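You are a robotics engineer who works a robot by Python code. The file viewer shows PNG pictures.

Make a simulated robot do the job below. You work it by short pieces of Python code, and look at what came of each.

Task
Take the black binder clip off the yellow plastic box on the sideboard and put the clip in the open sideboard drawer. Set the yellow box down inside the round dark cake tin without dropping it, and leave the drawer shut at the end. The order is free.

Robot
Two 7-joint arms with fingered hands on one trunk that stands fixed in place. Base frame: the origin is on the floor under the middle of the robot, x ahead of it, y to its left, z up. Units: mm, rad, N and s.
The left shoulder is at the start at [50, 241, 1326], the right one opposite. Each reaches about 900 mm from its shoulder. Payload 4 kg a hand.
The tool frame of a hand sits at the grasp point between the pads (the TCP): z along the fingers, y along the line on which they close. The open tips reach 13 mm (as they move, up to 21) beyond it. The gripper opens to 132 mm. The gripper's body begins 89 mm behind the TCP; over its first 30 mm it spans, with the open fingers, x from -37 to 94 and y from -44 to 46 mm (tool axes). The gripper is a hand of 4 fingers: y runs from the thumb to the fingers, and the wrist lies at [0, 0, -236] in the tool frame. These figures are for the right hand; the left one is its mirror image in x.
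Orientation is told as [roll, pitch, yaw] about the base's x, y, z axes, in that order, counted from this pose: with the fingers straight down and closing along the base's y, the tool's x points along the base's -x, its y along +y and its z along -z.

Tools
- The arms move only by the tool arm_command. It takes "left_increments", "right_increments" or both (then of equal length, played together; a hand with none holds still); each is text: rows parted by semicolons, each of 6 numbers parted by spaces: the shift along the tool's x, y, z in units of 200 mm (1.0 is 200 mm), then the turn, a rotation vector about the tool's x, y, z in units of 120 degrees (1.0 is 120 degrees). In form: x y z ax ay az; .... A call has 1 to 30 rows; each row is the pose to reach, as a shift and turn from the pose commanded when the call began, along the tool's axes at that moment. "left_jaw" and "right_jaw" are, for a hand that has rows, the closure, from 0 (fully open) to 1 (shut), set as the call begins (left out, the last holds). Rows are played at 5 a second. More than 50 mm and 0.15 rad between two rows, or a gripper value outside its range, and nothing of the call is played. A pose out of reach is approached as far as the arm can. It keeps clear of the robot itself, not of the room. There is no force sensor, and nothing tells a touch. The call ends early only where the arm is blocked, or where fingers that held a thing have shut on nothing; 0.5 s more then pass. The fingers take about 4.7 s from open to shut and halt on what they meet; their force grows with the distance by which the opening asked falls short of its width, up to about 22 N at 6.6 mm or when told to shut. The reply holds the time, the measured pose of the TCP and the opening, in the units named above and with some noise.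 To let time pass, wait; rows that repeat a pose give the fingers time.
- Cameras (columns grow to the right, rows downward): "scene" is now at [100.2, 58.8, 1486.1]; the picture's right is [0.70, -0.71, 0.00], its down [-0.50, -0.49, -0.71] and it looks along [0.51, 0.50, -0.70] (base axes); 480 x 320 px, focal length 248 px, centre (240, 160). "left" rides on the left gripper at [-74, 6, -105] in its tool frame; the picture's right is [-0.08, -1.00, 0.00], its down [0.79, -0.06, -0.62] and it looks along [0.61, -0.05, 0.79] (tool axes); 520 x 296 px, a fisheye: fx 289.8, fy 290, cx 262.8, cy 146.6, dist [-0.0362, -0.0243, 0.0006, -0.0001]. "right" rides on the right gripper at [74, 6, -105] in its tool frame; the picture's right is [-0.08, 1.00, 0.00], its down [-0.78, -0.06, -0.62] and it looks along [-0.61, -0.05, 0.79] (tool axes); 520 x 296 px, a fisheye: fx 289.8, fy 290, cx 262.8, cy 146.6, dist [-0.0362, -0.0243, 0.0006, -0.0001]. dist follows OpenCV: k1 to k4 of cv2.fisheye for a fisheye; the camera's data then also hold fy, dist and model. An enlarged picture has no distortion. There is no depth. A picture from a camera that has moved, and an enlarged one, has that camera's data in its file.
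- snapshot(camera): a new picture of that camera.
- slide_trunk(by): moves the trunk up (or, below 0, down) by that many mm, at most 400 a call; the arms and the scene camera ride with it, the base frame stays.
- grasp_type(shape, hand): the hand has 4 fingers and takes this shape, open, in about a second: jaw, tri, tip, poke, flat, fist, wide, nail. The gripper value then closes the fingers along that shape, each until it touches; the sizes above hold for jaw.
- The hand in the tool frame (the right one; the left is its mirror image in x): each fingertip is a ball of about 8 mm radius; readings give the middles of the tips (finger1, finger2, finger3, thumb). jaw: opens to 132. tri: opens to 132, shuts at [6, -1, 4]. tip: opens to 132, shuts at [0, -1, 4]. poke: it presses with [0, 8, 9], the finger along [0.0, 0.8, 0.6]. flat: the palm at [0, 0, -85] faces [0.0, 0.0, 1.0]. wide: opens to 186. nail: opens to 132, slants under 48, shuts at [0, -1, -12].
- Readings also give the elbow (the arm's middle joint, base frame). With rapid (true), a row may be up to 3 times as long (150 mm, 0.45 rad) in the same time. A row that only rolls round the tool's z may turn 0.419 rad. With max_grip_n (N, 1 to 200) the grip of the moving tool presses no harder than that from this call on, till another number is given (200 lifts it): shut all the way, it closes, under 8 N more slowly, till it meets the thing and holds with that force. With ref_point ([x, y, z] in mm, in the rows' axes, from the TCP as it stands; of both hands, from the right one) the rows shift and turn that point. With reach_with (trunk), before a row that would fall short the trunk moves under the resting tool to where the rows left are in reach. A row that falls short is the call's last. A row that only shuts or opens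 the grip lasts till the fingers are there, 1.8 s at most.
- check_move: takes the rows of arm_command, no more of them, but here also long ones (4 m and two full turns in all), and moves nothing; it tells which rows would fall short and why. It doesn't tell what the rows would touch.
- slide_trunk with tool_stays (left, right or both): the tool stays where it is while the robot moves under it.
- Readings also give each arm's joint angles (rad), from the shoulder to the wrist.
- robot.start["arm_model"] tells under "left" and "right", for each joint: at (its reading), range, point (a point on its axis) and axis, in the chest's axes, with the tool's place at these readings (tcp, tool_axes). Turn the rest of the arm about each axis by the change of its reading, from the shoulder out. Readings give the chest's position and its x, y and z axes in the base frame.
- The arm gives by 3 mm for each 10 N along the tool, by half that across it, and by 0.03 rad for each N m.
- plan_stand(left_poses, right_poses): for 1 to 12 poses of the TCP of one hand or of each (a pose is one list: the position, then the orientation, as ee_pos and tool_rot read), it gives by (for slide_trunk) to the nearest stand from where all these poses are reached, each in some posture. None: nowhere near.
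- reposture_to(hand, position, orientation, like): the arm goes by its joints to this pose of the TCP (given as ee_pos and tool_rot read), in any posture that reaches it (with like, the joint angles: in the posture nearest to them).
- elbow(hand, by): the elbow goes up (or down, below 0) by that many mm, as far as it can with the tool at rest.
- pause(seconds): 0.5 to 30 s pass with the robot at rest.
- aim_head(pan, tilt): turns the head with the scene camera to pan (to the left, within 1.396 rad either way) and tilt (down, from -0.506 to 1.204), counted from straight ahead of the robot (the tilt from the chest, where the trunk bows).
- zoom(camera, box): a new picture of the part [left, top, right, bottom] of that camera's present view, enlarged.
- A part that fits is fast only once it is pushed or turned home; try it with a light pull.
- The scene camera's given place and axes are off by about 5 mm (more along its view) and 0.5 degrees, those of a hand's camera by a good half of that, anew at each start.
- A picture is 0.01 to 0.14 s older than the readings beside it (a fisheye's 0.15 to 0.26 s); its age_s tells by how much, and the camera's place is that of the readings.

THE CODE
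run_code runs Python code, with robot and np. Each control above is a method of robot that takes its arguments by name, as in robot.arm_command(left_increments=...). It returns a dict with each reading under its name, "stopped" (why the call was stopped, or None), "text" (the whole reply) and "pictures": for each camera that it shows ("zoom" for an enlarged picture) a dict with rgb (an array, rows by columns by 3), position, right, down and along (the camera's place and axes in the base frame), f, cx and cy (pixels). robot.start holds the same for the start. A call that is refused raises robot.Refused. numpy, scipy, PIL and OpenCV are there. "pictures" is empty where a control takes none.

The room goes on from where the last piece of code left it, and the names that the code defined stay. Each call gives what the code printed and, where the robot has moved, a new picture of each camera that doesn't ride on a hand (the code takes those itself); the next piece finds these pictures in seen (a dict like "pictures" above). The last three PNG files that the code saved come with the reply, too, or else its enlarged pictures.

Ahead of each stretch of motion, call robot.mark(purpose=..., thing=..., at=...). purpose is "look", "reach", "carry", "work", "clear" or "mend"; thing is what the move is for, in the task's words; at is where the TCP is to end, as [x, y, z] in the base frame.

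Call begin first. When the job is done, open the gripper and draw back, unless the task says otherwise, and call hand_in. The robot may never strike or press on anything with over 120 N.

Request:
begin()

```text
The code runs in /workdir/runs/start0.
time: 0.0
left_ee_pos: [403.4, 494.9, 1385.1]
left_tool_rot: [-0.001, -0.001, 0.0]
left_finger_gap: 131.9
left_shape: jaw
left_fingertips: [[-23.3, 74.0, 5.7], [0.4, 73.9, 5.7], [22.8, 73.7, 4.9], [0.1, -75.9, 4.1]]
left_joint angles: [2.602, -0.136, -1.117, 1.496, 0.539, -1.515, 0.496]
left_elbow: [237.4, 223.0, 1615.5]
right_ee_pos: [459.9, 20.8, 1325.4]
right_tool_rot: [0.001, 0.0, -0.001]
right_finger_gap: 131.8
right_shape: jaw
right_fingertips: [[23.1, 74.1, 4.8], [-0.8, 73.3, 4.9], [-22.9, 74.1, 4.5], [-0.2, -74.6, 4.0]]
right_joint angles: [2.566, 0.003, 0.887, 1.417, -0.449, -1.358, -0.67]
right_elbow: [252.7, -216.6, 1603.3]
trunk travel left (down, up): [-337.0, 14.0]
chest position: [29.9, -0.7, 1325.7]
chest axes: [[1.0, 0.0, -0.0004], [0.0, 1.0, 0.0], [0.0004, 0.0, 1.0]]
head pan, tilt: [0.775, 0.782]
at 0 s; pictures: scene
```

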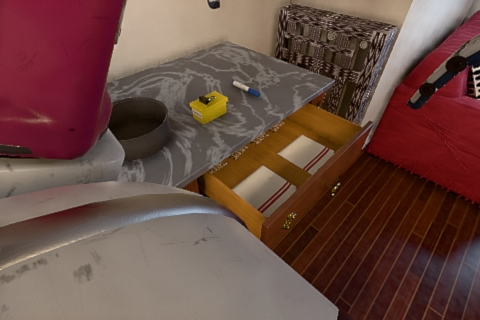

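```python
import json
from PIL import Image
s=robot.start
print(s.keys())
for k,v in s.items():
    if k not in('pictures','text'): print(k,v)
p=s['pictures']['scene']
print({k:v for k,v in p.items() if k!='rgb'})
z=robot.zoom(camera='scene',box=[170,75,250,135])
print({k:v for k,v in z['pictures']['zoom'].items() if k!='rgb'}, z['pictures']['zoom']['rgb'].shape)
Image.fromarray(z['pictures']['zoom']['rgb']).save('z1.png')
l=robot.snapshot(camera='left'); r=robot.snapshot(camera='right')
Image.fromarray(l['pictures']['left']['rgb']).resize((1040,592)).save('l.png')
Image.fromarray(r['pictures']['right']['rgb']).resize((1040,592)).save('r.png')
print({k:v for k,v in l['pictures']['left'].items() if k!='rgb'})
```

```text
dict_keys(['stopped', 'text', 'time', 'left_ee_pos', 'left_tool_rot', 'left_finger_gap', 'left_shape', 'left_fingertips', 'left_joint angles', 'left_elbow', 'right_ee_pos', 'right_tool_rot', 'right_finger_gap', 'right_shape', 'right_fingertips', 'right_joint angles', 'right_elbow', 'trunk travel left (down, up)', 'chest position', 'chest axes', 'head pan, tilt', 'pictures', 'arm_model'])
stopped None
time 0.0
left_ee_pos [403.4, 494.9, 1385.1]
left_tool_rot [-0.001, -0.001, 0.0]
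left_finger_gap 131.9
left_shape jaw
left_fingertips [[-23.3, 74.0, 5.7], [0.4, 73.9, 5.7], [22.8, 73.7, 4.9], [0.1, -75.9, 4.1]]
left_joint angles [2.602, -0.136, -1.117, 1.496, 0.539, -1.515, 0.496]
left_elbow [237.4, 223.0, 1615.5]
right_ee_pos [459.9, 20.8, 1325.4]
right_tool_rot [0.001, 0.0, -0.001]
right_finger_gap 131.8
right_shape jaw
right_fingertips [[23.1, 74.1, 4.8], [-0.8, 73.3, 4.9], [-22.9, 74.1, 4.5], [-0.2, -74.6, 4.0]]
right_joint angles [2.566, 0.003, 0.887, 1.417, -0.449, -1.358, -0.67]
right_elbow [252.7, -216.6, 1603.3]
trunk travel left (down, up) [-337.0, 14.0]
chest position [29.9, -0.7, 1325.7]
chest axes [[1.0, 0.0, -0.0004], [0.0, 1.0, 0.0], [0.0004, 0.0, 1.0]]
head pan, tilt [0.775, 0.782]
arm_model {'left': {'at': [2.60316, -0.13683, -1.11753, 1.49662, 0.53931, -1.51407, 0.49567], 'range': [[-1.15192, 2.96706], [-0.40143, 2.56563], [-2.56563, 2.56563], [0.03491, 2.51327], [-2.86234, 2.86234], [-2.00713, 2.00713], [-3.00197, 3.00197]], 'point': [[20.0, 170.2, 0.0], [20.0, 241.2, 0.0], [72.3, 227.1, 87.6], [207.7, 221.4, 288.3], [270.3, 304.3, 308.7], [372.7, 493.4, 296.6], [372.8, 493.4, 241.6]], 'axis': [[0.0, -1.0, 0.0], [-0.8585, 0.0, 0.5128], [-0.508, 0.1365, -0.8505], [-0.7411, 0.4339, 0.5123], [-0.4754, -0.878, 0.0558], [0.8794, -0.4761, 0.0005], [-0.0009, -0.0005, 1.0]], 'slides': [False, False, False, False, False, False, False], 'tcp': [372.9, 493.5, 60.3], 'tool_axes': [[-1.0, 0.0006, -0.0009], [0.0006, 1.0, 0.0005], [0.0009, 0.0005, -1.0]]}, 'right': {'at': [2.56528, 0.00279, 0.88733, 1.41791, -0.44907, -1.35822, -0.67038], 'range': [[-1.15192, 2.96706], [-0.40143, 2.56563], [-2.56563, 2.56563], [0.03491, 2.51327], [-2.86234, 2.86234], [-2.00713, 2.00713], [-3.00197, 3.00197]], 'point': [[20.0, -170.2, 0.0], [20.0, -241.2, 0.0], [76.1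, -241.5, 86.3], [223.2, -218.6, 277.3], [298.7, -144.6, 282.8], [429.6, 20.3, 237.4], [429.6, 20.4, 182.4]], 'axis': [[0.0, -1.0, 0.0], [0.8385, 0.0, -0.545], [0.545, -0.0029, 0.8385], [-0.6491, 0.6315, 0.4241], [0.6075, 0.7659, -0.2105], [0.7835, -0.6214, 0.0004], [0.0005, 0.0001, -1.0]], 'slides': [False, False, False, False, False, False, False], 'tcp': [429.7, 20.4, 1.1], 'tool_axes': [[-1.0, 0.0002, -0.0005], [0.0002, 1.0, 0.0001], [0.0005, 0.0001, -1.0]]}}
{'position': array([ 100.2,   58.8, 1486.1]), 'right': array([ 0.6998, -0.7144,  0.    ]), 'down': array([-0.5036, -0.4933, -0.7093]), 'along': array([ 0.5067,  0.4963, -0.7049]), 'f': 248.2, 'cx': 240.0, 'cy': 160.0, 'age_s': 0.016}
{'position': array([ 100.2,   58.8, 1486.1]), 'right': array([ 0.6998, -0.7144,  0.    ]), 'down': array([-0.5036, -0.4933, -0.7093]), 'along': array([ 0.5067,  0.4963, -0.7049]), 'f': 1323.5, 'cx': 400.0, 'cy': 453.3, 'age_s': 0.016} (320, 480, 3)
{'position': array([ 476.3,  499.4, 1490.6]), 'right': array([ 7.63e-02, -9.97e-01, -1.00e-04]), 'down': array([-0.7853, -0.0603,  0.6162]), 'along': array([-0.6144, -0.0469, -0.7876]), 'f': 289.8, 'cx': 262.8, 'cy': 146.6, 'fy': 290.0, 'dist': array([-0.0362, -0.0243,  0.0006, -0.0001]), 'model': 'fisheye', 'age_s': 0.229}
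at 0 s; pictures: z1.png, l.png, r.png
```

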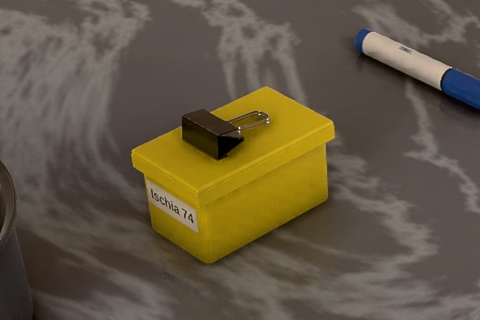

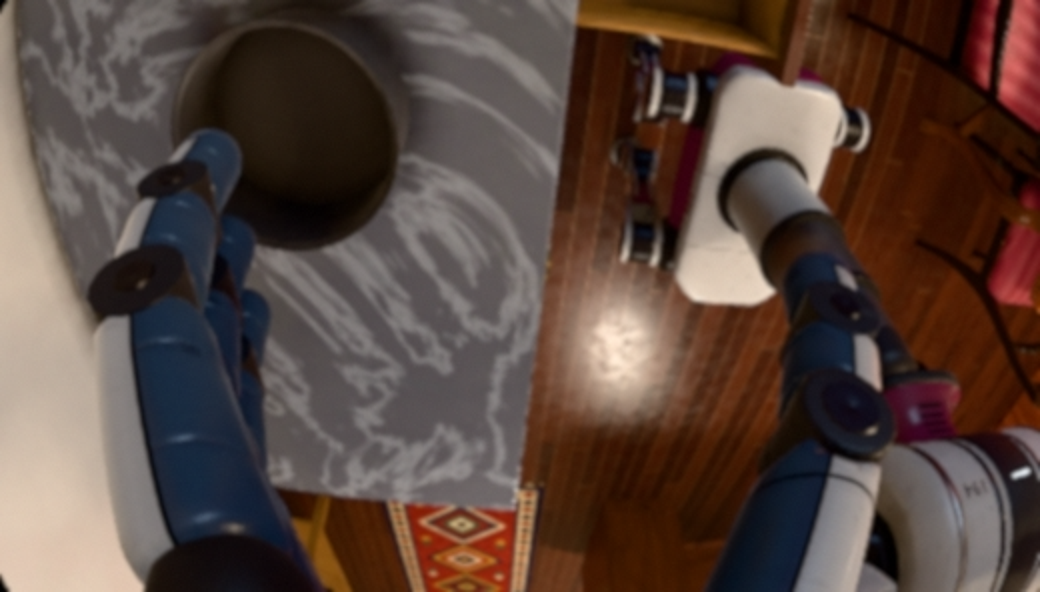

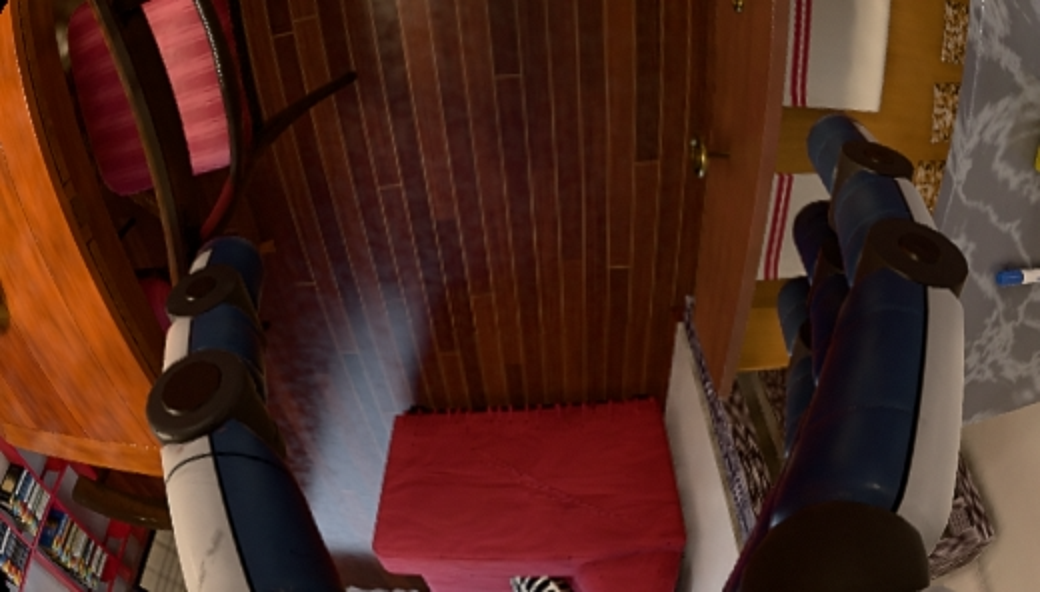

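```python
import cv2
from scipy.spatial.transform import Rotation as Rot
def ray(p,u,v):
    if p.get('model')=='fisheye':
        K=np.array([[p['f'],0,p['cx']],[0,p['fy'],p['cy']],[0,0,1]])
        x,y=cv2.fisheye.undistortPoints(np.array([[[u,v]]],float),K,np.array(p['dist'],float))[0,0]
    else:
        x=(u-p['cx'])/p['f']; y=(v-p['cy'])/p['f']
    d=x*np.array(p['right'])+y*np.array(p['down'])+np.array(p['along'])
    return np.array(p['position'],float),d/np.linalg.norm(d)
def onz(p,u,v,z):
    o,d=ray(p,u,v); return o+d*(z-o[2])/d[2]
def proj(p,P):
    P=np.atleast_2d(np.array(P,float))-np.array(p['position'])
    c=np.stack([P@np.array(p['right']),P@np.array(p['down']),P@np.array(p['along'])],1)
    if p.get('model')=='fisheye':
        K=np.array([[p['f'],0,p['cx']],[0,p['fy'],p['cy']],[0,0,1]])
        return cv2.fisheye.projectPoints(c[None],np.zeros(3),np.zeros(3),K,np.array(p['dist'],float))[0][0]
    return np.stack([p['cx']+p['f']*c[:,0]/c[:,2],p['cy']+p['f']*c[:,1]/c[:,2]],1)
def tri(*rays):
    A=np.zeros((3,3));b=np.zeros(3)
    for o,d in rays:
        M=np.eye(3)-np.outer(d,d);A+=M;b+=M@o
    P=np.linalg.solve(A,b)
    return P,[float(np.linalg.norm(np.cross(P-o,d))) for o,d in rays]
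def Z(cam,box,name,scale=2):
    p=robot.zoom(camera=cam,box=box)['pictures']['zoom']
    im=Image.fromarray(p['rgb']); im.resize((im.width*scale,im.height*scale),Image.LANCZOS).save(name)
    return p
S0=robot.start['pictures']['scene'];L0=l['pictures']['left'];R0=r['pictures']['right'];ZB0=z['pictures']['zoom']
za=Z('scene',[90,80,210,170],'a.png')
zb=Z('scene',[180,90,390,260],'b.png')
zc=Z('scene',[160,30,350,150],'c.png')
for q in(za,zb,zc): print(q['rgb'].shape,q['f'],q['cx'],q['cy'])
```

```text
(320, 480, 3) 882.3 560.0 284.4
(320, 480, 3) 467.1 155.3 131.8
(320, 480, 3) 626.9 202.1 336.8
at 0 s; pictures: a.png, b.png, c.png
```

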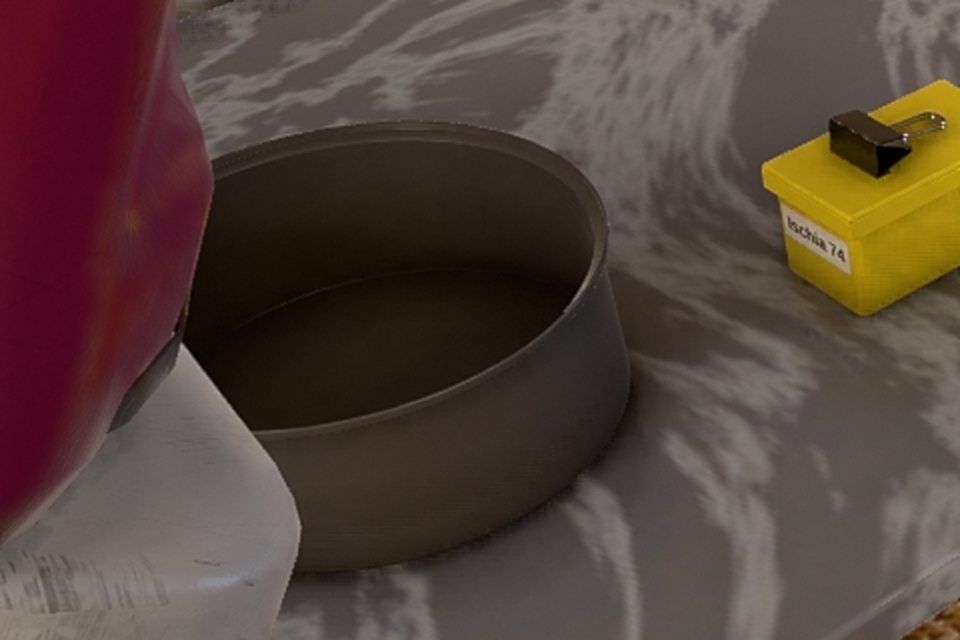

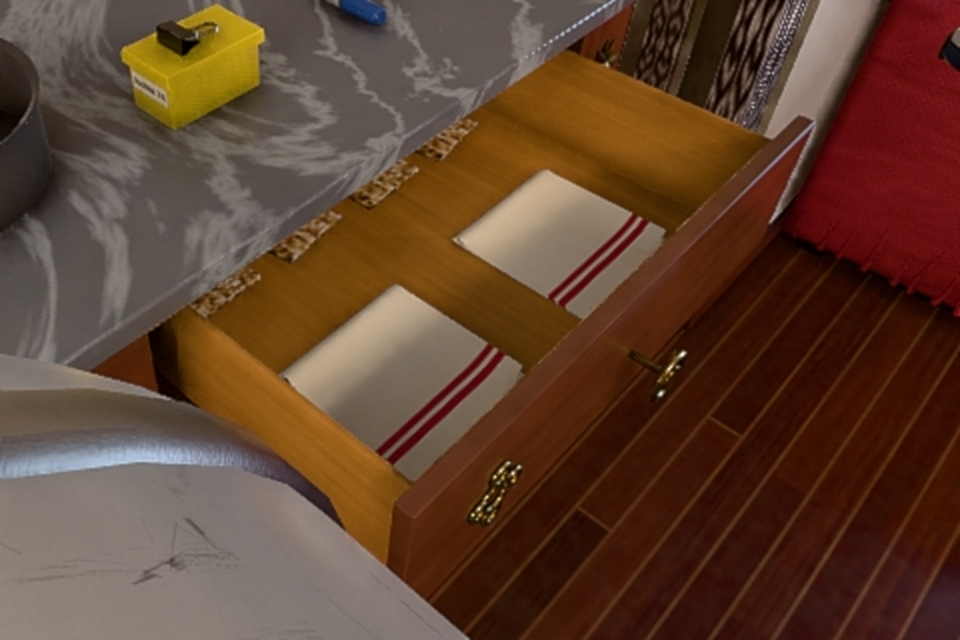

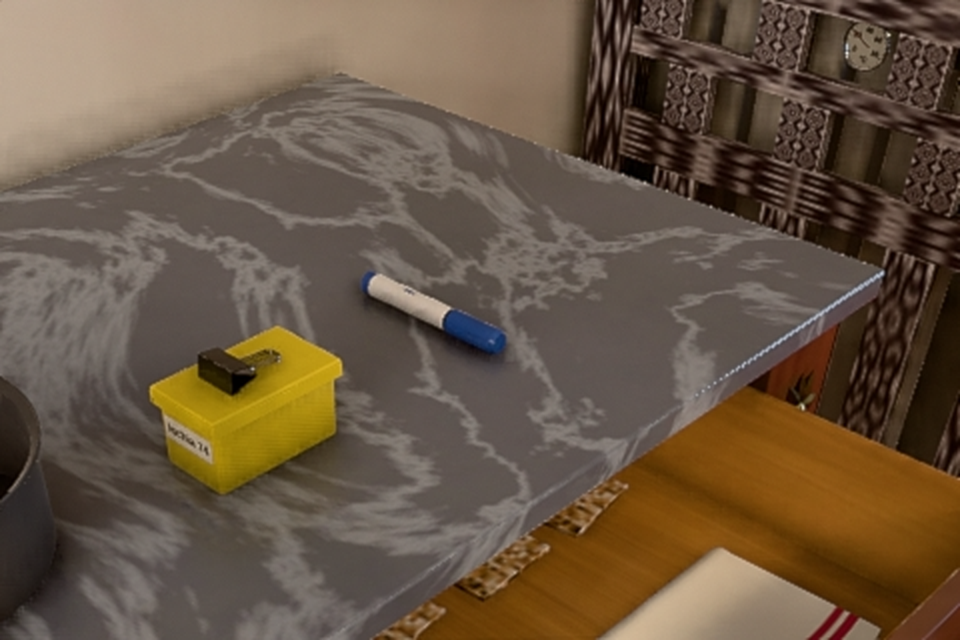

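```python
zr=Z('right',[320,0,520,200],'a.png')
zl=Z('left',[60,0,260,133],'b.png')
zl2=Z('left',[260,0,460,133],'c.png')
for q in(zr,zl,zl2): print({k:v for k,v in q.items() if k!='rgb'},q['rgb'].shape)
```

```text
{'position': array([ 385.8,   27.2, 1430.7]), 'right': array([ 7.81e-02,  9.97e-01, -5.00e-04]), 'down': array([ 0.7852, -0.0611,  0.6162]), 'along': array([ 0.6143, -0.0485, -0.7876]), 'f': 334.7, 'cx': -67.9, 'cy': 378.9, 'age_s': 0.206} (520, 520, 3)
{'position': array([ 476.3,  499.4, 1490.6]), 'right': array([ 7.63e-02, -9.97e-01, -1.00e-04]), 'down': array([-0.7853, -0.0603,  0.6162]), 'along': array([-0.6144, -0.0469, -0.7876]), 'f': 509.1, 'cx': 524.6, 'cy': 461.3, 'age_s': 0.229} (520, 520, 3)
{'position': array([ 476.3,  499.4, 1490.6]), 'right': array([ 7.63e-02, -9.97e-01, -1.00e-04]), 'down': array([-0.7853, -0.0603,  0.6162]), 'along': array([-0.6144, -0.0469, -0.7876]), 'f': 523.2, 'cx': 5.5, 'cy': 463.1, 'age_s': 0.229} (520, 520, 3)
at 0 s; pictures: a.png, b.png, c.png
```

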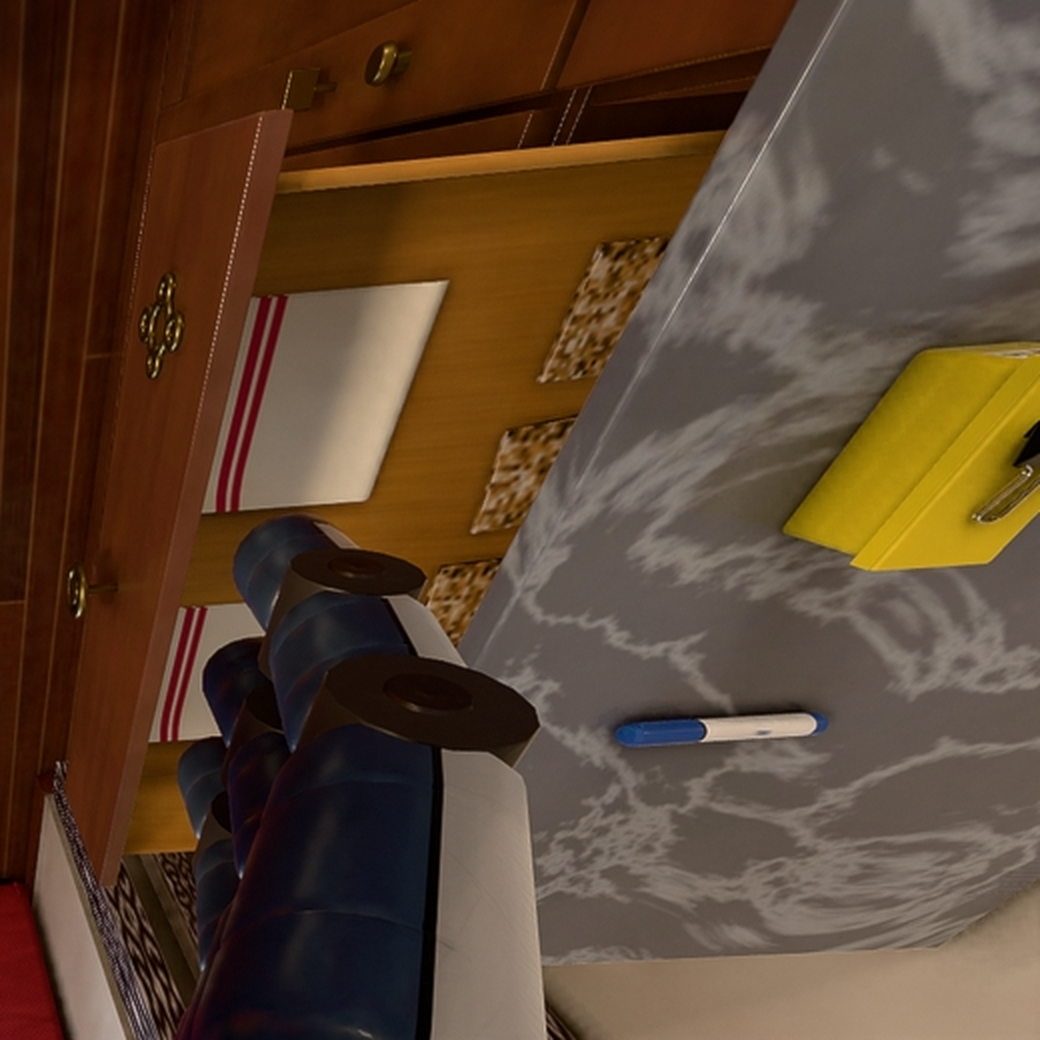

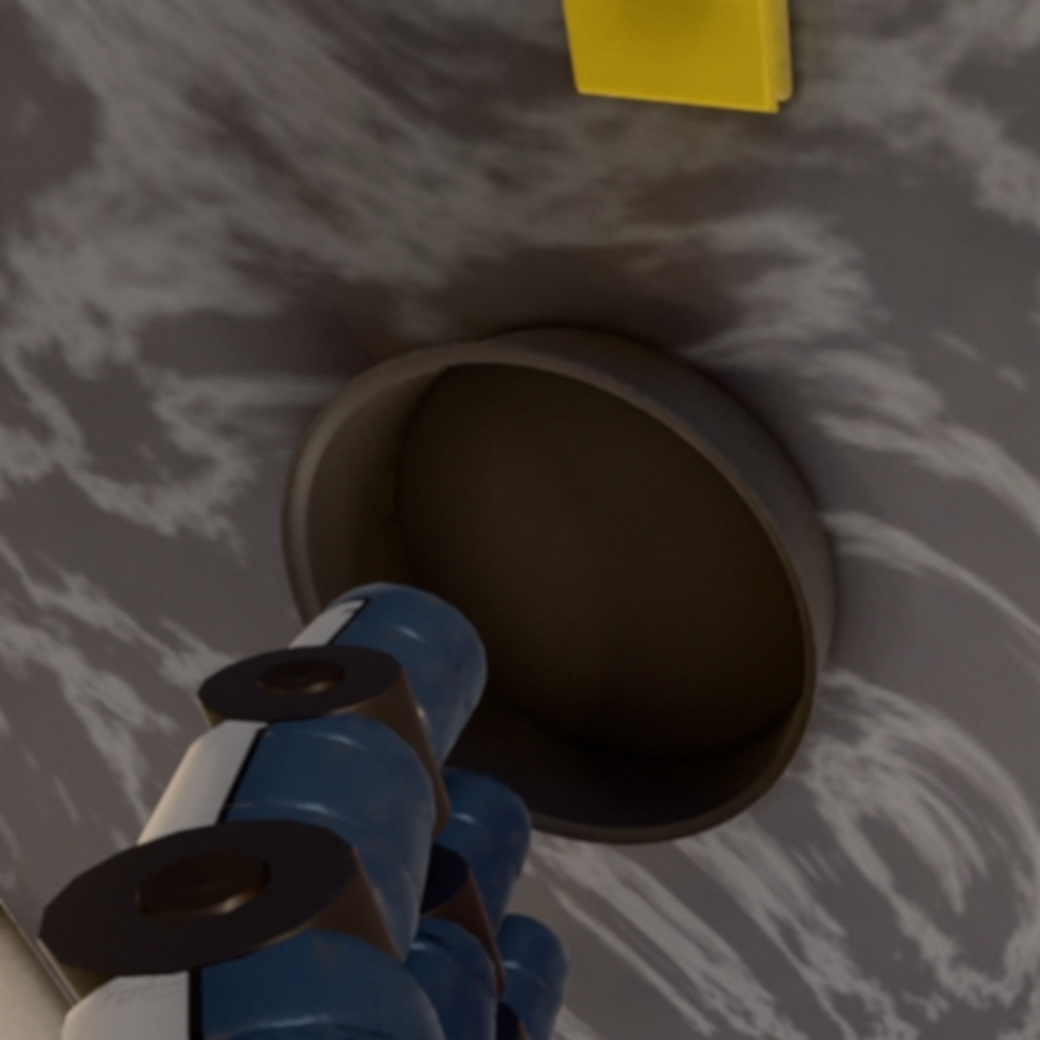

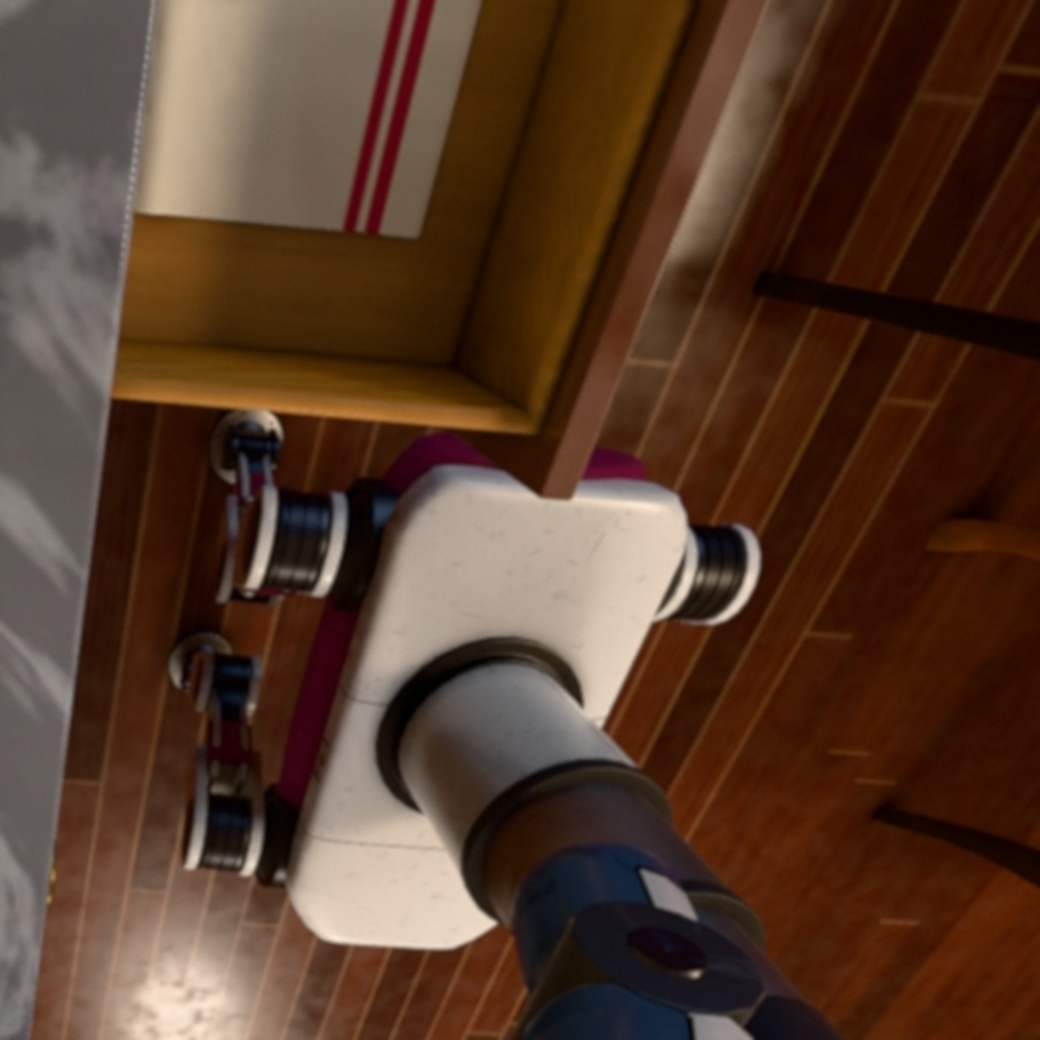

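```python
np.set_printoptions(precision=1,suppress=True)
def r2(p,u,v,s=2): return ray(p,u/s,v/s)
def T(name,*rs):
    P,e=tri(*rs); print(name,P,np.round(e,1)); return P
T('marker cap end',r2(zc,503,344),r2(zr,618,735))
T('marker joint',r2(zc,447,318),r2(zr,702,730))
T('marker tail',r2(zc,364,281),r2(zr,827,722))
# box
T('lid corner +x -y',ray(ZB0,333,122),r2(zr,869,570))
T('lid corner +x +y',ray(ZB0,266,86),r2(zr,990,562))
T('lid corner -x -y',ray(ZB0,197,193),r2(zl,775,111))
T('lid corner -x +y',ray(ZB0,131.5,150),r2(zl,578,92))
T('bottom +x -y',ray(ZB0,328,199),r2(zr,783,531))
T('bottom -x -y',ray(ZB0,208,264),r2(zr,922,349))
# drawer
T('front top near outer',r2(zb,411,517),r2(zr,262,113),r2(zl2,572,497))
T('front top near inner',r2(zb,395,503),r2(zr,293,110),r2(zl2,543,496))
T('front top far outer',r2(zb,814,122),r2(zr,100,884))
T('towel1 corner +x+y',r2(zb,397,284),r2(zr,368,500))
T('towel1 corner -x+y',r2(zb,281,375),r2(zr,448,281))
T('knob near',r2(zb,496,492),r2(zr,160,325))
T('knob far',r2(zb,671,374),r2(zr,76,591))
T('coaster2',r2(zb,341,215),r2(zr,472,533))
T('coaster1',r2(zb,261,276),r2(zr,538,382))
```

```text
marker cap end [ 730.6  576.5 1016.4] [1.1 1.1]
marker joint [ 724.9  627.  1021.5] [2.6 2.6]
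marker tail [ 724.4  714.4 1020.4] [3.5 3.5]
lid corner +x -y [ 581.1  587.1 1062.4] [0.8 0.8]
lid corner +x +y [ 580.   647.1 1064.2] [1.5 1.5]
lid corner -x -y [ 474.4  589.1 1060.5] [1.5 1.5]
lid corner -x +y [ 475.   652.  1061.3] [2.4 2.4]
bottom +x -y [ 577.2  590.8 1008.8] [2.3 2.3]
bottom -x -y [ 478.6  590.9 1009.2] [1.5 1.5]
front top near outer [353.3 223.6 976.3] [2.3 2.1 1.4]
front top near inner [353.3 237.5 977. ] [3.2 2.6 1.9]
front top far outer [904.6 216.6 987.5] [2.6 2.6]
towel1 corner +x+y [591.4 428.4 857.8] [3.4 3.4]
towel1 corner -x+y [443.2 432.2 851.1] [2.9 2.9]
knob near [448.  216.6 903. ] [2.5 2.5]
knob far [634.1 182.6 900.8] [3.4 3.4]
coaster2 [630.3 535.6 850.9] [2.2 2.2]
coaster1 [514.3 531.9 849.1] [2.1 2.1]
at 0 s; pictures: none, as the robot has not moved
```

```python
from scipy.optimize import least_squares
# tin rim: points (outer edge) in scene zoom za and left zoom zl
pa=[(212,160),(300,133),(400,121),(480,126),(550,150),(595,190),(608,228),(597,275),(560,322),(500,366),(430,398),(350,424),(270,435)]
pl=[(283,520),(296,450),(330,398),(400,355),(480,343),(560,358),(650,400),(720,458),(780,540),(812,620),(817,690),(795,760),(740,815),(650,843),(560,836),(300,610)]
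def res(q):
    o=[]
    for p,pts in((za,pa),(zl,pl)):
        for u,v in pts:
            P=onz(p,u/2,v/2,q[2]); o.append(np.hypot(P[0]-q[0],P[1]-q[1])-q[3])
    return o
f=least_squares(res,[300,650,1080,100]);print('tin',f.x,np.round(f.fun,1))
for u,v in[(630,390),(600,455),(520,520),(400,562),(310,573)]:
    P=onz(za,u/2,v/2,1010);print(P,np.hypot(*(P[:2]-f.x[:2])))
print('edge')
for u,v in[(884,272),(700,393)]: print(onz(zc,u/2,v/2,1010))
for u,v in[(845,0),(700,273)]: print(onz(zr,u/2,v/2,1010))
for u,v in[(155,0),(120,300),(65,750)]: print(onz(zl2,u/2,v/2,1010))
zk=Z('scene',[270,170,360,240],'a.png')
zcl=Z('scene',[190,88,226,112],'b.png')
zk2=Z('right',[320,40,400,120],'c.png')
```

```text
tin [ 295.3  689.  1080.2  106.3] [-2.  -0.9  0.2  1.6  1.7  2.   2.7  2.7  2.   1.1 -0.3  0.3 -0.5  0.2
  0.1 -0.2 -0.6 -0.8 -1.6 -2.1 -2.7 -3.1 -1.9 -0.8  0.2  0.5  0.6  0.9
  0.4]
[ 373.5  618.9 1010. ] 105.0863215526441
[ 340.7  592.3 1010. ] 106.84777381297228
[ 296.6  581.8 1010. ] 107.19456825462495
[ 251.5  594.2 1010. ] 104.42046107505804
[ 224.4  613.4 1010. ] 103.7029585918931
edge
[1032.9  438.4 1010. ]
[ 784.1  440.8 1010. ]
[ 340.5  446.6 1010. ]
[ 434.6  450.  1010. ]
[ 509.2  452.3 1010. ]
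[ 419.6  451.7 1010. ]
[ 218.5  451.8 1010. ]
at 0 s; pictures: a.png, b.png, c.png
```

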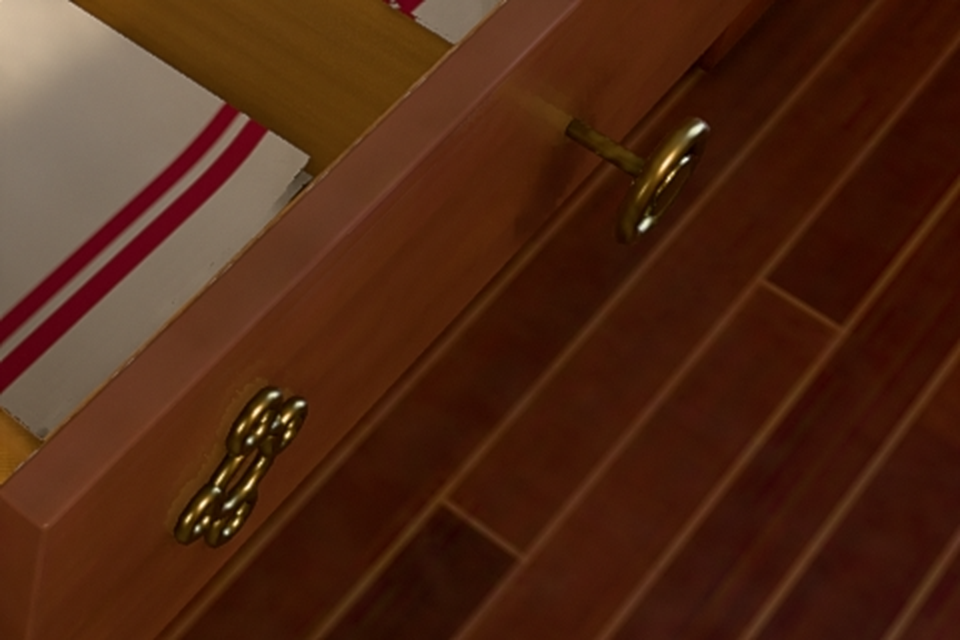

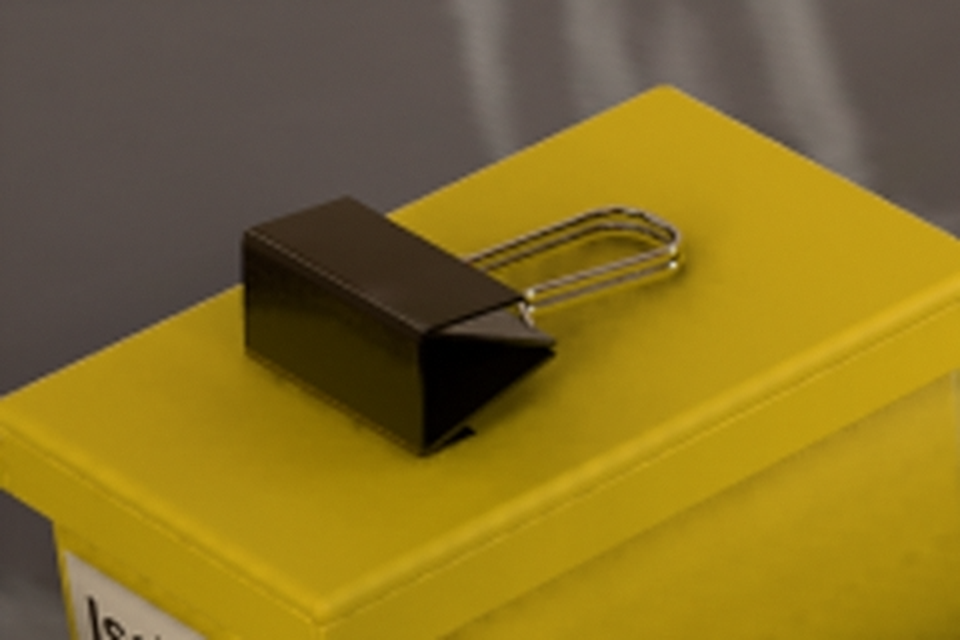

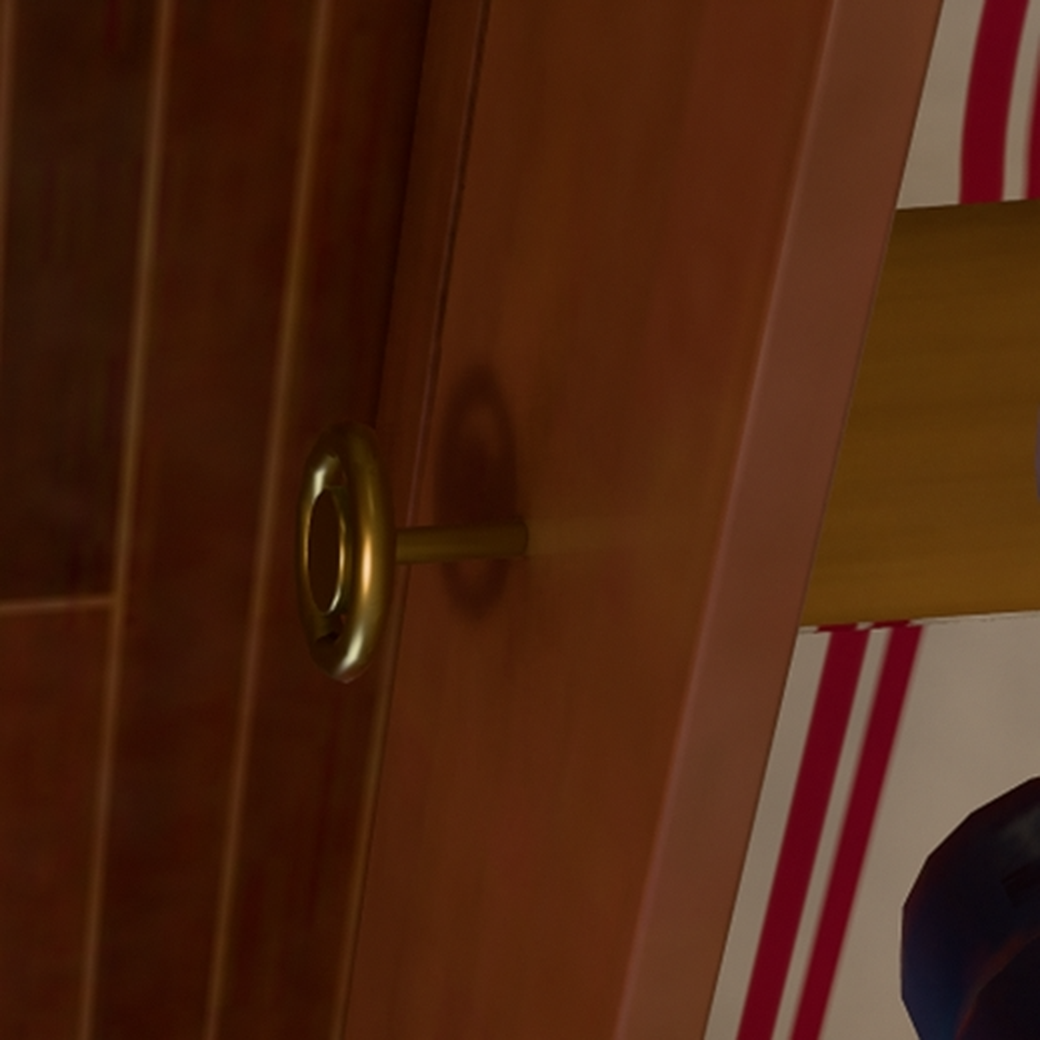

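```python
for nm,u,v in[('lid -x-y',322,607),('lid +x+y',665,85),('spine bot +y',247,350),('spine bot -y',424,456),('bot end',476,432)]:
    print(nm,onz(zcl,u/2,v/2,1062))
for h in(14,16,18):
    print(h,[onz(zcl,u/2,v/2,1062+h) for u,v in[(243,235),(420,335),(524,297),(347,196)]], onz(zcl,555/2,348/2,1062+h/2),onz(zcl,680/2,245/2,1062+h/2))
T('knob stem base',r2(zk,572,129),r2(zk2,525,539))
T('knob centre',r2(zk,664,180),r2(zk2,345,552))
AM=robot.start['arm_model']
def fk(hand,q,chest_p=None,chest_ax=None,full=False):
    m=AM[hand];R=np.eye(3);t=np.zeros(3);pts=[]
    for i in range(7):
        p=np.array(m['point'][i]);a=np.array(m['axis'][i]);a=a/np.linalg.norm(a)
        pts.append(R@p+t)
        Ri=Rot.from_rotvec(a*(q[i]-m['at'][i])).as_matrix()
        t=t+R@(p-Ri@p);R=R@Ri
    P=R@np.array(m['tcp'])+t;Rt=R@np.array(m['tool_axes']).T
    if chest_p is None: chest_p=robot.start['chest position'];chest_ax=robot.start['chest axes']
    C=np.array(chest_ax).T
    if full: return C@P+chest_p,C@Rt,[C@p+chest_p for p in pts]
    return C@P+chest_p,C@Rt
print(fk('left',robot.start['left_joint angles'],full=True))
R00=np.diag([-1.,1,-1])
def Rof(rpy): return Rot.from_euler('xyz',rpy).as_matrix()@R00
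def rpyof(R): return Rot.from_matrix(R@R00.T).as_euler('xyz')
for poses in ([[512,620,1075,0,0,0]],[[630,340,862,0,0,0]],[[528,620,1040,0,0,0]],[[295,689,1040,0,0,0]],[[512,620,1075,0,0,0],[630,340,862,0,0,0],[295,689,1040,0,0,0]]):
    print(poses,robot.plan_stand(left_poses=poses)['text'])
```

```text
lid -x-y [ 475.8  587.5 1062. ]
lid +x+y [ 580.6  647.3 1062. ]
spine bot +y [ 504.3  636.2 1062. ]
spine bot -y [ 504.1  603.3 1062. ]
bot end [ 511.7  602.9 1062. ]
14 [array([ 506.6,  637.3, 1076. ]), array([ 507. ,  605.4, 1076. ]), array([ 520.9,  603.1, 1076. ]), array([ 520.9,  635.4, 1076. ])] [ 523.2  601.2 1069. ] [ 548.8  608.  1069. ]
16 [array([ 504.7,  634.5, 1078. ]), array([ 505. ,  602.7, 1078. ]), array([ 518.8,  600.4, 1078. ]), array([ 518.9,  632.6, 1078. ])] [ 522.2  599.9 1070. ] [ 547.7  606.6 1070. ]
18 [array([ 502.7,  631.7, 1080. ]), array([ 503.,  600., 1080.]), array([ 516.8,  597.8, 1080. ]), array([ 516.8,  629.8, 1080. ])] [ 521.2  598.6 1071. ] [ 546.7  605.3 1071. ]
knob stem base [636.5 218.6 894. ] [4.1 4.1]
knob centre [635.6 184.3 896.6] [3.6 3.6]
(array([ 402.9,  492.7, 1385.3]), array([[-1.,  0., -0.],
       [ 0.,  1., -0.],
       [ 0., -0., -1.]]), [array([  49.9,  169.5, 1325.7]), array([  49.9,  240.5, 1325.7]), array([ 102.3,  226.5, 1413.2]), array([ 238.1,  221. , 1613.7]), array([ 300.7,  303.9, 1634. ]), array([ 403.2,  492.9, 1621.6]), array([ 403.2,  492.9, 1566.6])])
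[[512, 620, 1075, 0, 0, 0]] by: -200.0
[[630, 340, 862, 0, 0, 0]] by: -200.0
[[528, 620, 1040, 0, 0, 0]] by: -300.0
[[295, 689, 1040, 0, 0, 0]] by: 0.0
[[512, 620, 1075, 0, 0, 0], [630, 340, 862, 0, 0, 0], [295, 689, 1040, 0, 0, 0]] by: -200.0
at 0 s; pictures: scene
```

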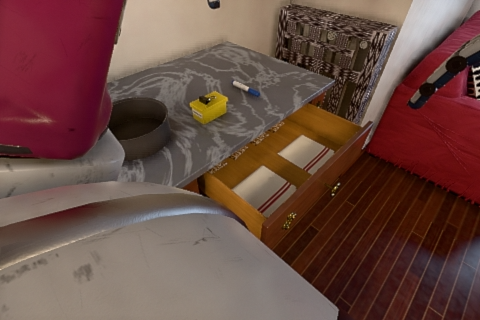

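```python
for nm,u,v in[('t1 +x+y',397,284),('t1 +x-y',523,365),('t2 -x+y',453,239),('t2 -x-y',582,319),('t2 +x+y',546,168),('t2 +x-y',667,232)]:
    print(nm,onz(zb,u/2,v/2,854))
for nm,u,v in[('t1 -x-y',420,238),('floor corner',452,365),('floor side',120,340)]:
    print(nm,onz(zl2,u/2,v/2,850))
print('back edge',onz(zc,337/2,72/2,1010),onz(zc,0,192/2,1010))
def rows_for(P0,R0,poses):
    out=[]
    for P,R in poses:
        d=R0.T@(np.array(P,float)-P0)/200; w=Rot.from_matrix(R0.T@R).as_rotvec()/np.radians(120)
        out.append(' '.join('%.5f'%x for x in list(d)+list(w)))
    return '; '.join(out)
cmd={'left':(np.array(s['left_ee_pos']),Rof(s['left_tool_rot'])),'right':(np.array(s['right_ee_pos']),Rof(s['right_tool_rot']))}
def chk(hand,poses):
    try:
        o=robot.check_move(**{hand+'_increments':rows_for(*cmd[hand],poses)}); print(o['text']); return o
    except robot.Refused as e: print('refused',e)
D=Rof([0,0,0])
o=chk('left',[([512,618,1160],D),([512,618,1078],D)])
print(o.keys())
o=chk('left',[([512,618,1160],D),([512,618,1078],D),([512,618,1120],D),([630,340,1080],D),([630,340,862],D)])
o=chk('left',[([528,618,1160],D),([528,618,1040],D),([528,618,1150],D),([295,689,1150],D),([295,689,1040],D)])
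```

```text
t1 +x+y [591.9 426.8 854. ]
t1 +x-y [594.3 285.4 854. ]
t2 -x+y [677.4 427.6 854. ]
t2 -x-y [675.8 278.4 854. ]
t2 +x+y [834.5 425.4 854. ]
t2 +x-y [834.2 282.  854. ]
t1 -x-y [439.7 286.2 850. ]
floor corner [384.  250.3 850. ]
floor side [382.1 433.3 850. ]
back edge [1028.5 1066.1 1010. ] [ 622.6 1067.4 1010. ]
every row is in reach
left fingertips at the last pose, as now bent (base frame): [[535.0, 691.0, 1074.0], [512.0, 691.0, 1074.0], [489.0, 691.0, 1074.0], [512.0, 541.0, 1075.0]]
dict_keys(['stopped', 'text', 'every row is in reach', 'left fingertips at the last pose, as now bent (base frame)', 'pictures'])
every row is in reach
left fingertips at the last pose, as now bent (base frame): [[652.0, 413.0, 858.0], [629.0, 413.0, 858.0], [606.0, 413.0, 858.0], [629.0, 263.0, 858.0]]
every row is in reach
left fingertips at the last pose, as now bent (base frame): [[318.0, 762.0, 1036.0], [295.0, 762.0, 1036.0], [272.0, 762.0, 1036.0], [295.0, 612.0, 1037.0]]
at 0 s; pictures: scene
```

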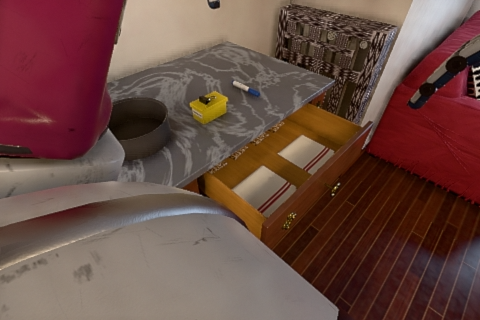

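```python
from scipy.spatial.transform import Slerp
def path(P0,R0,wps,step=35,rstep=0.11,blend=40,nmin=2):
    Ps=[np.array(P0,float)]+[np.array(w[0],float) for w in wps]; Rs=[R0]+[w[1] for w in wps]
    seg=[max(np.linalg.norm(Ps[i+1]-Ps[i]),Rot.from_matrix(Rs[i].T@Rs[i+1]).magnitude()*step/rstep,1e-3) for i in range(len(wps))]
    S=np.r_[0,np.cumsum(seg)];sl=Slerp(S,Rot.from_matrix(Rs));Pa=np.array(Ps)
    lin=lambda t:np.array([np.interp(t,S,Pa[:,k]) for k in range(3)])
    def at(t):
        for i in range(1,len(wps)):
            b=min(blend,seg[i-1]/2,seg[i]/2)
            if abs(t-S[i])<b:
                u=(t-S[i]+b)/(2*b)
                return (1-u)**2*lin(S[i]-b)+2*u*(1-u)*Pa[i]+u*u*lin(S[i]+b),sl(t).as_matrix()
        return lin(t),sl(min(t,S[-1])).as_matrix()
    n=nmin
    while True:
        w=np.array([min(1,(i+1)/2.5,(n-i)/3.0) for i in range(n)])
        if S[-1]*w.max()/w.sum()<=step: break
        n+=1
    return [at(min(t,S[-1])) for t in np.cumsum(w)/w.sum()*S[-1]]
last={}
def show(o,hand):
    print('stopped',o['stopped'],'t',o['time'])
    for k in('ee_pos','tool_rot','finger_gap','fingertips','joint angles','elbow'): print(' ',k,o.get(hand+'_'+k))
    print('  chest',o.get('chest position'))
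def play(hand,poses,jaw=None,**kw):
    a={hand+'_increments':rows_for(*cmd[hand],poses)}
    if jaw is not None:a[hand+'_jaw']=jaw
    o=robot.arm_command(**a,**kw); last[hand]=o
    P=np.array(o[hand+'_ee_pos'])
    if o['stopped']: cmd[hand]=(P,Rof(o[hand+'_tool_rot'])); print(o['text'])
    else: cmd[hand]=(np.array(poses[-1][0],float),poses[-1][1])
    print(len(poses),'rows; error',P-poses[-1][0]); show(o,hand); return o
def go(hand,wps,jaw=None,step=35,rstep=0.11,blend=40,nmin=2,**kw):
    return play(hand,path(*cmd[hand],wps,step,rstep,blend,nmin),jaw,**kw)
robot.mark(purpose='reach',thing='black binder clip',at=[512,618,1082])
o=robot.grasp_type(shape='tip',hand='left'); show(o,'left')
cmd['left']=((np.array(o['left_ee_pos'])+np.array(s['left_ee_pos']))/2,D)
o=go('left',[([505,610,1200],D),([512,618,1135],D)],jaw=0.55,step=32)
print(o['pictures'].keys())
L1=robot.snapshot(camera='left')['pictures']['left']
Image.fromarray(L1['rgb']).resize((1040,592)).save('a.png')
print(proj(L1,[[512,618,1070]]))
```

```text
stopped None t 0.9
  ee_pos [403.4, 494.9, 1385.1]
  tool_rot [-0.001, -0.001, 0.0]
  finger_gap 132.0
  fingertips [[-23.5, 98.0, -9.7], [0.4, 73.9, 5.7], [23.3, 98.5, -9.5], [-0.2, -75.8, 3.1]]
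  joint angles [2.602, -0.136, -1.117, 1.496, 0.539, -1.515, 0.496]
  elbow [237.4, 223.0, 1615.5]
  chest [29.9, -0.7, 1325.7]
12 rows; error [-0.5 -2.9  1.4]
stopped None t 3.9
  ee_pos [511.5, 615.1, 1136.4]
  tool_rot [-0.001, -0.001, 0.0]
  finger_gap 59.7
  fingertips [[-22.7, 101.7, -11.2], [-0.6, 38.2, 5.2], [23.0, 101.9, -10.5], [0.0, -38.1, 3.1]]
  joint angles [2.087, 0.3, -0.894, 1.087, 0.681, -1.197, 0.545]
  elbow [338.3, 365.7, 1466.1]
  chest [29.6, -0.9, 1325.2]
dict_keys([])
[[257.8  73.3]]
at 4 s; pictures: scene, a.png
```

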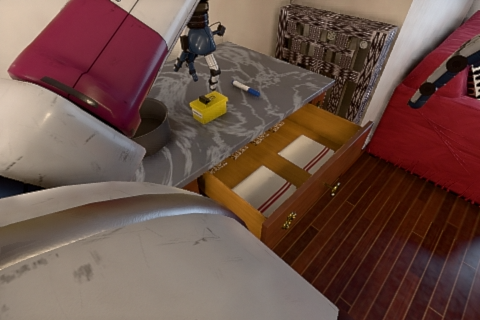

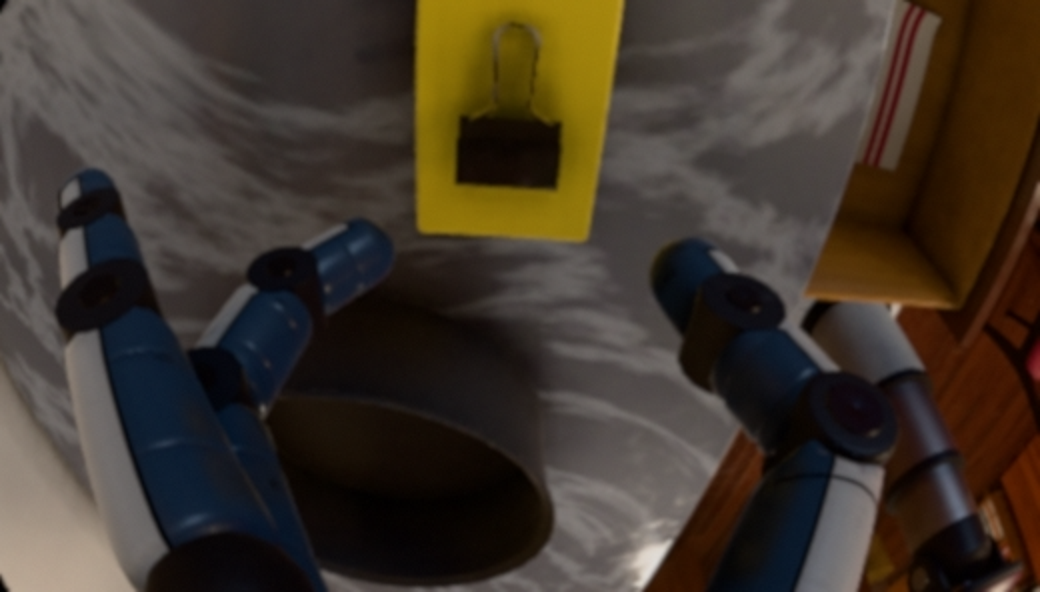

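```python
zl3=Z('left',[185,0,335,130],'a.png')
zs3=Z('scene',[160,50,260,130],'b.png')
print({k:v for k,v in zl3.items() if k!='rgb'})
print({k:v for k,v in L1.items() if k!='rgb'})
print({k:v for k,v in zs3.items() if k!='rgb'})
```

```text
{'position': array([ 587.1,  620.8, 1242. ]), 'right': array([ 0.1, -1. ,  0. ]), 'down': array([-0.8, -0.1,  0.6]), 'along': array([-0.6, -0. , -0.8]), 'f': 877.5, 'cx': 270.0, 'cy': 539.6, 'age_s': 0.252}
{'position': array([ 587.1,  620.8, 1242. ]), 'right': array([ 0.1, -1. ,  0. ]), 'down': array([-0.8, -0.1,  0.6]), 'along': array([-0.6, -0. , -0.8]), 'f': 289.8, 'cx': 262.8, 'cy': 146.6, 'fy': 290.0, 'dist': array([-0., -0.,  0., -0.]), 'model': 'fisheye', 'age_s': 0.252}
{'position': array([ 100.1,   58.7, 1485.6]), 'right': array([ 0.7, -0.7,  0. ]), 'down': array([-0.5, -0.5, -0.7]), 'along': array([ 0.5,  0.5, -0.7]), 'f': 992.6, 'cx': 360.0, 'cy': 440.0, 'age_s': 0.039}
at 4 s; pictures: a.png, b.png
```

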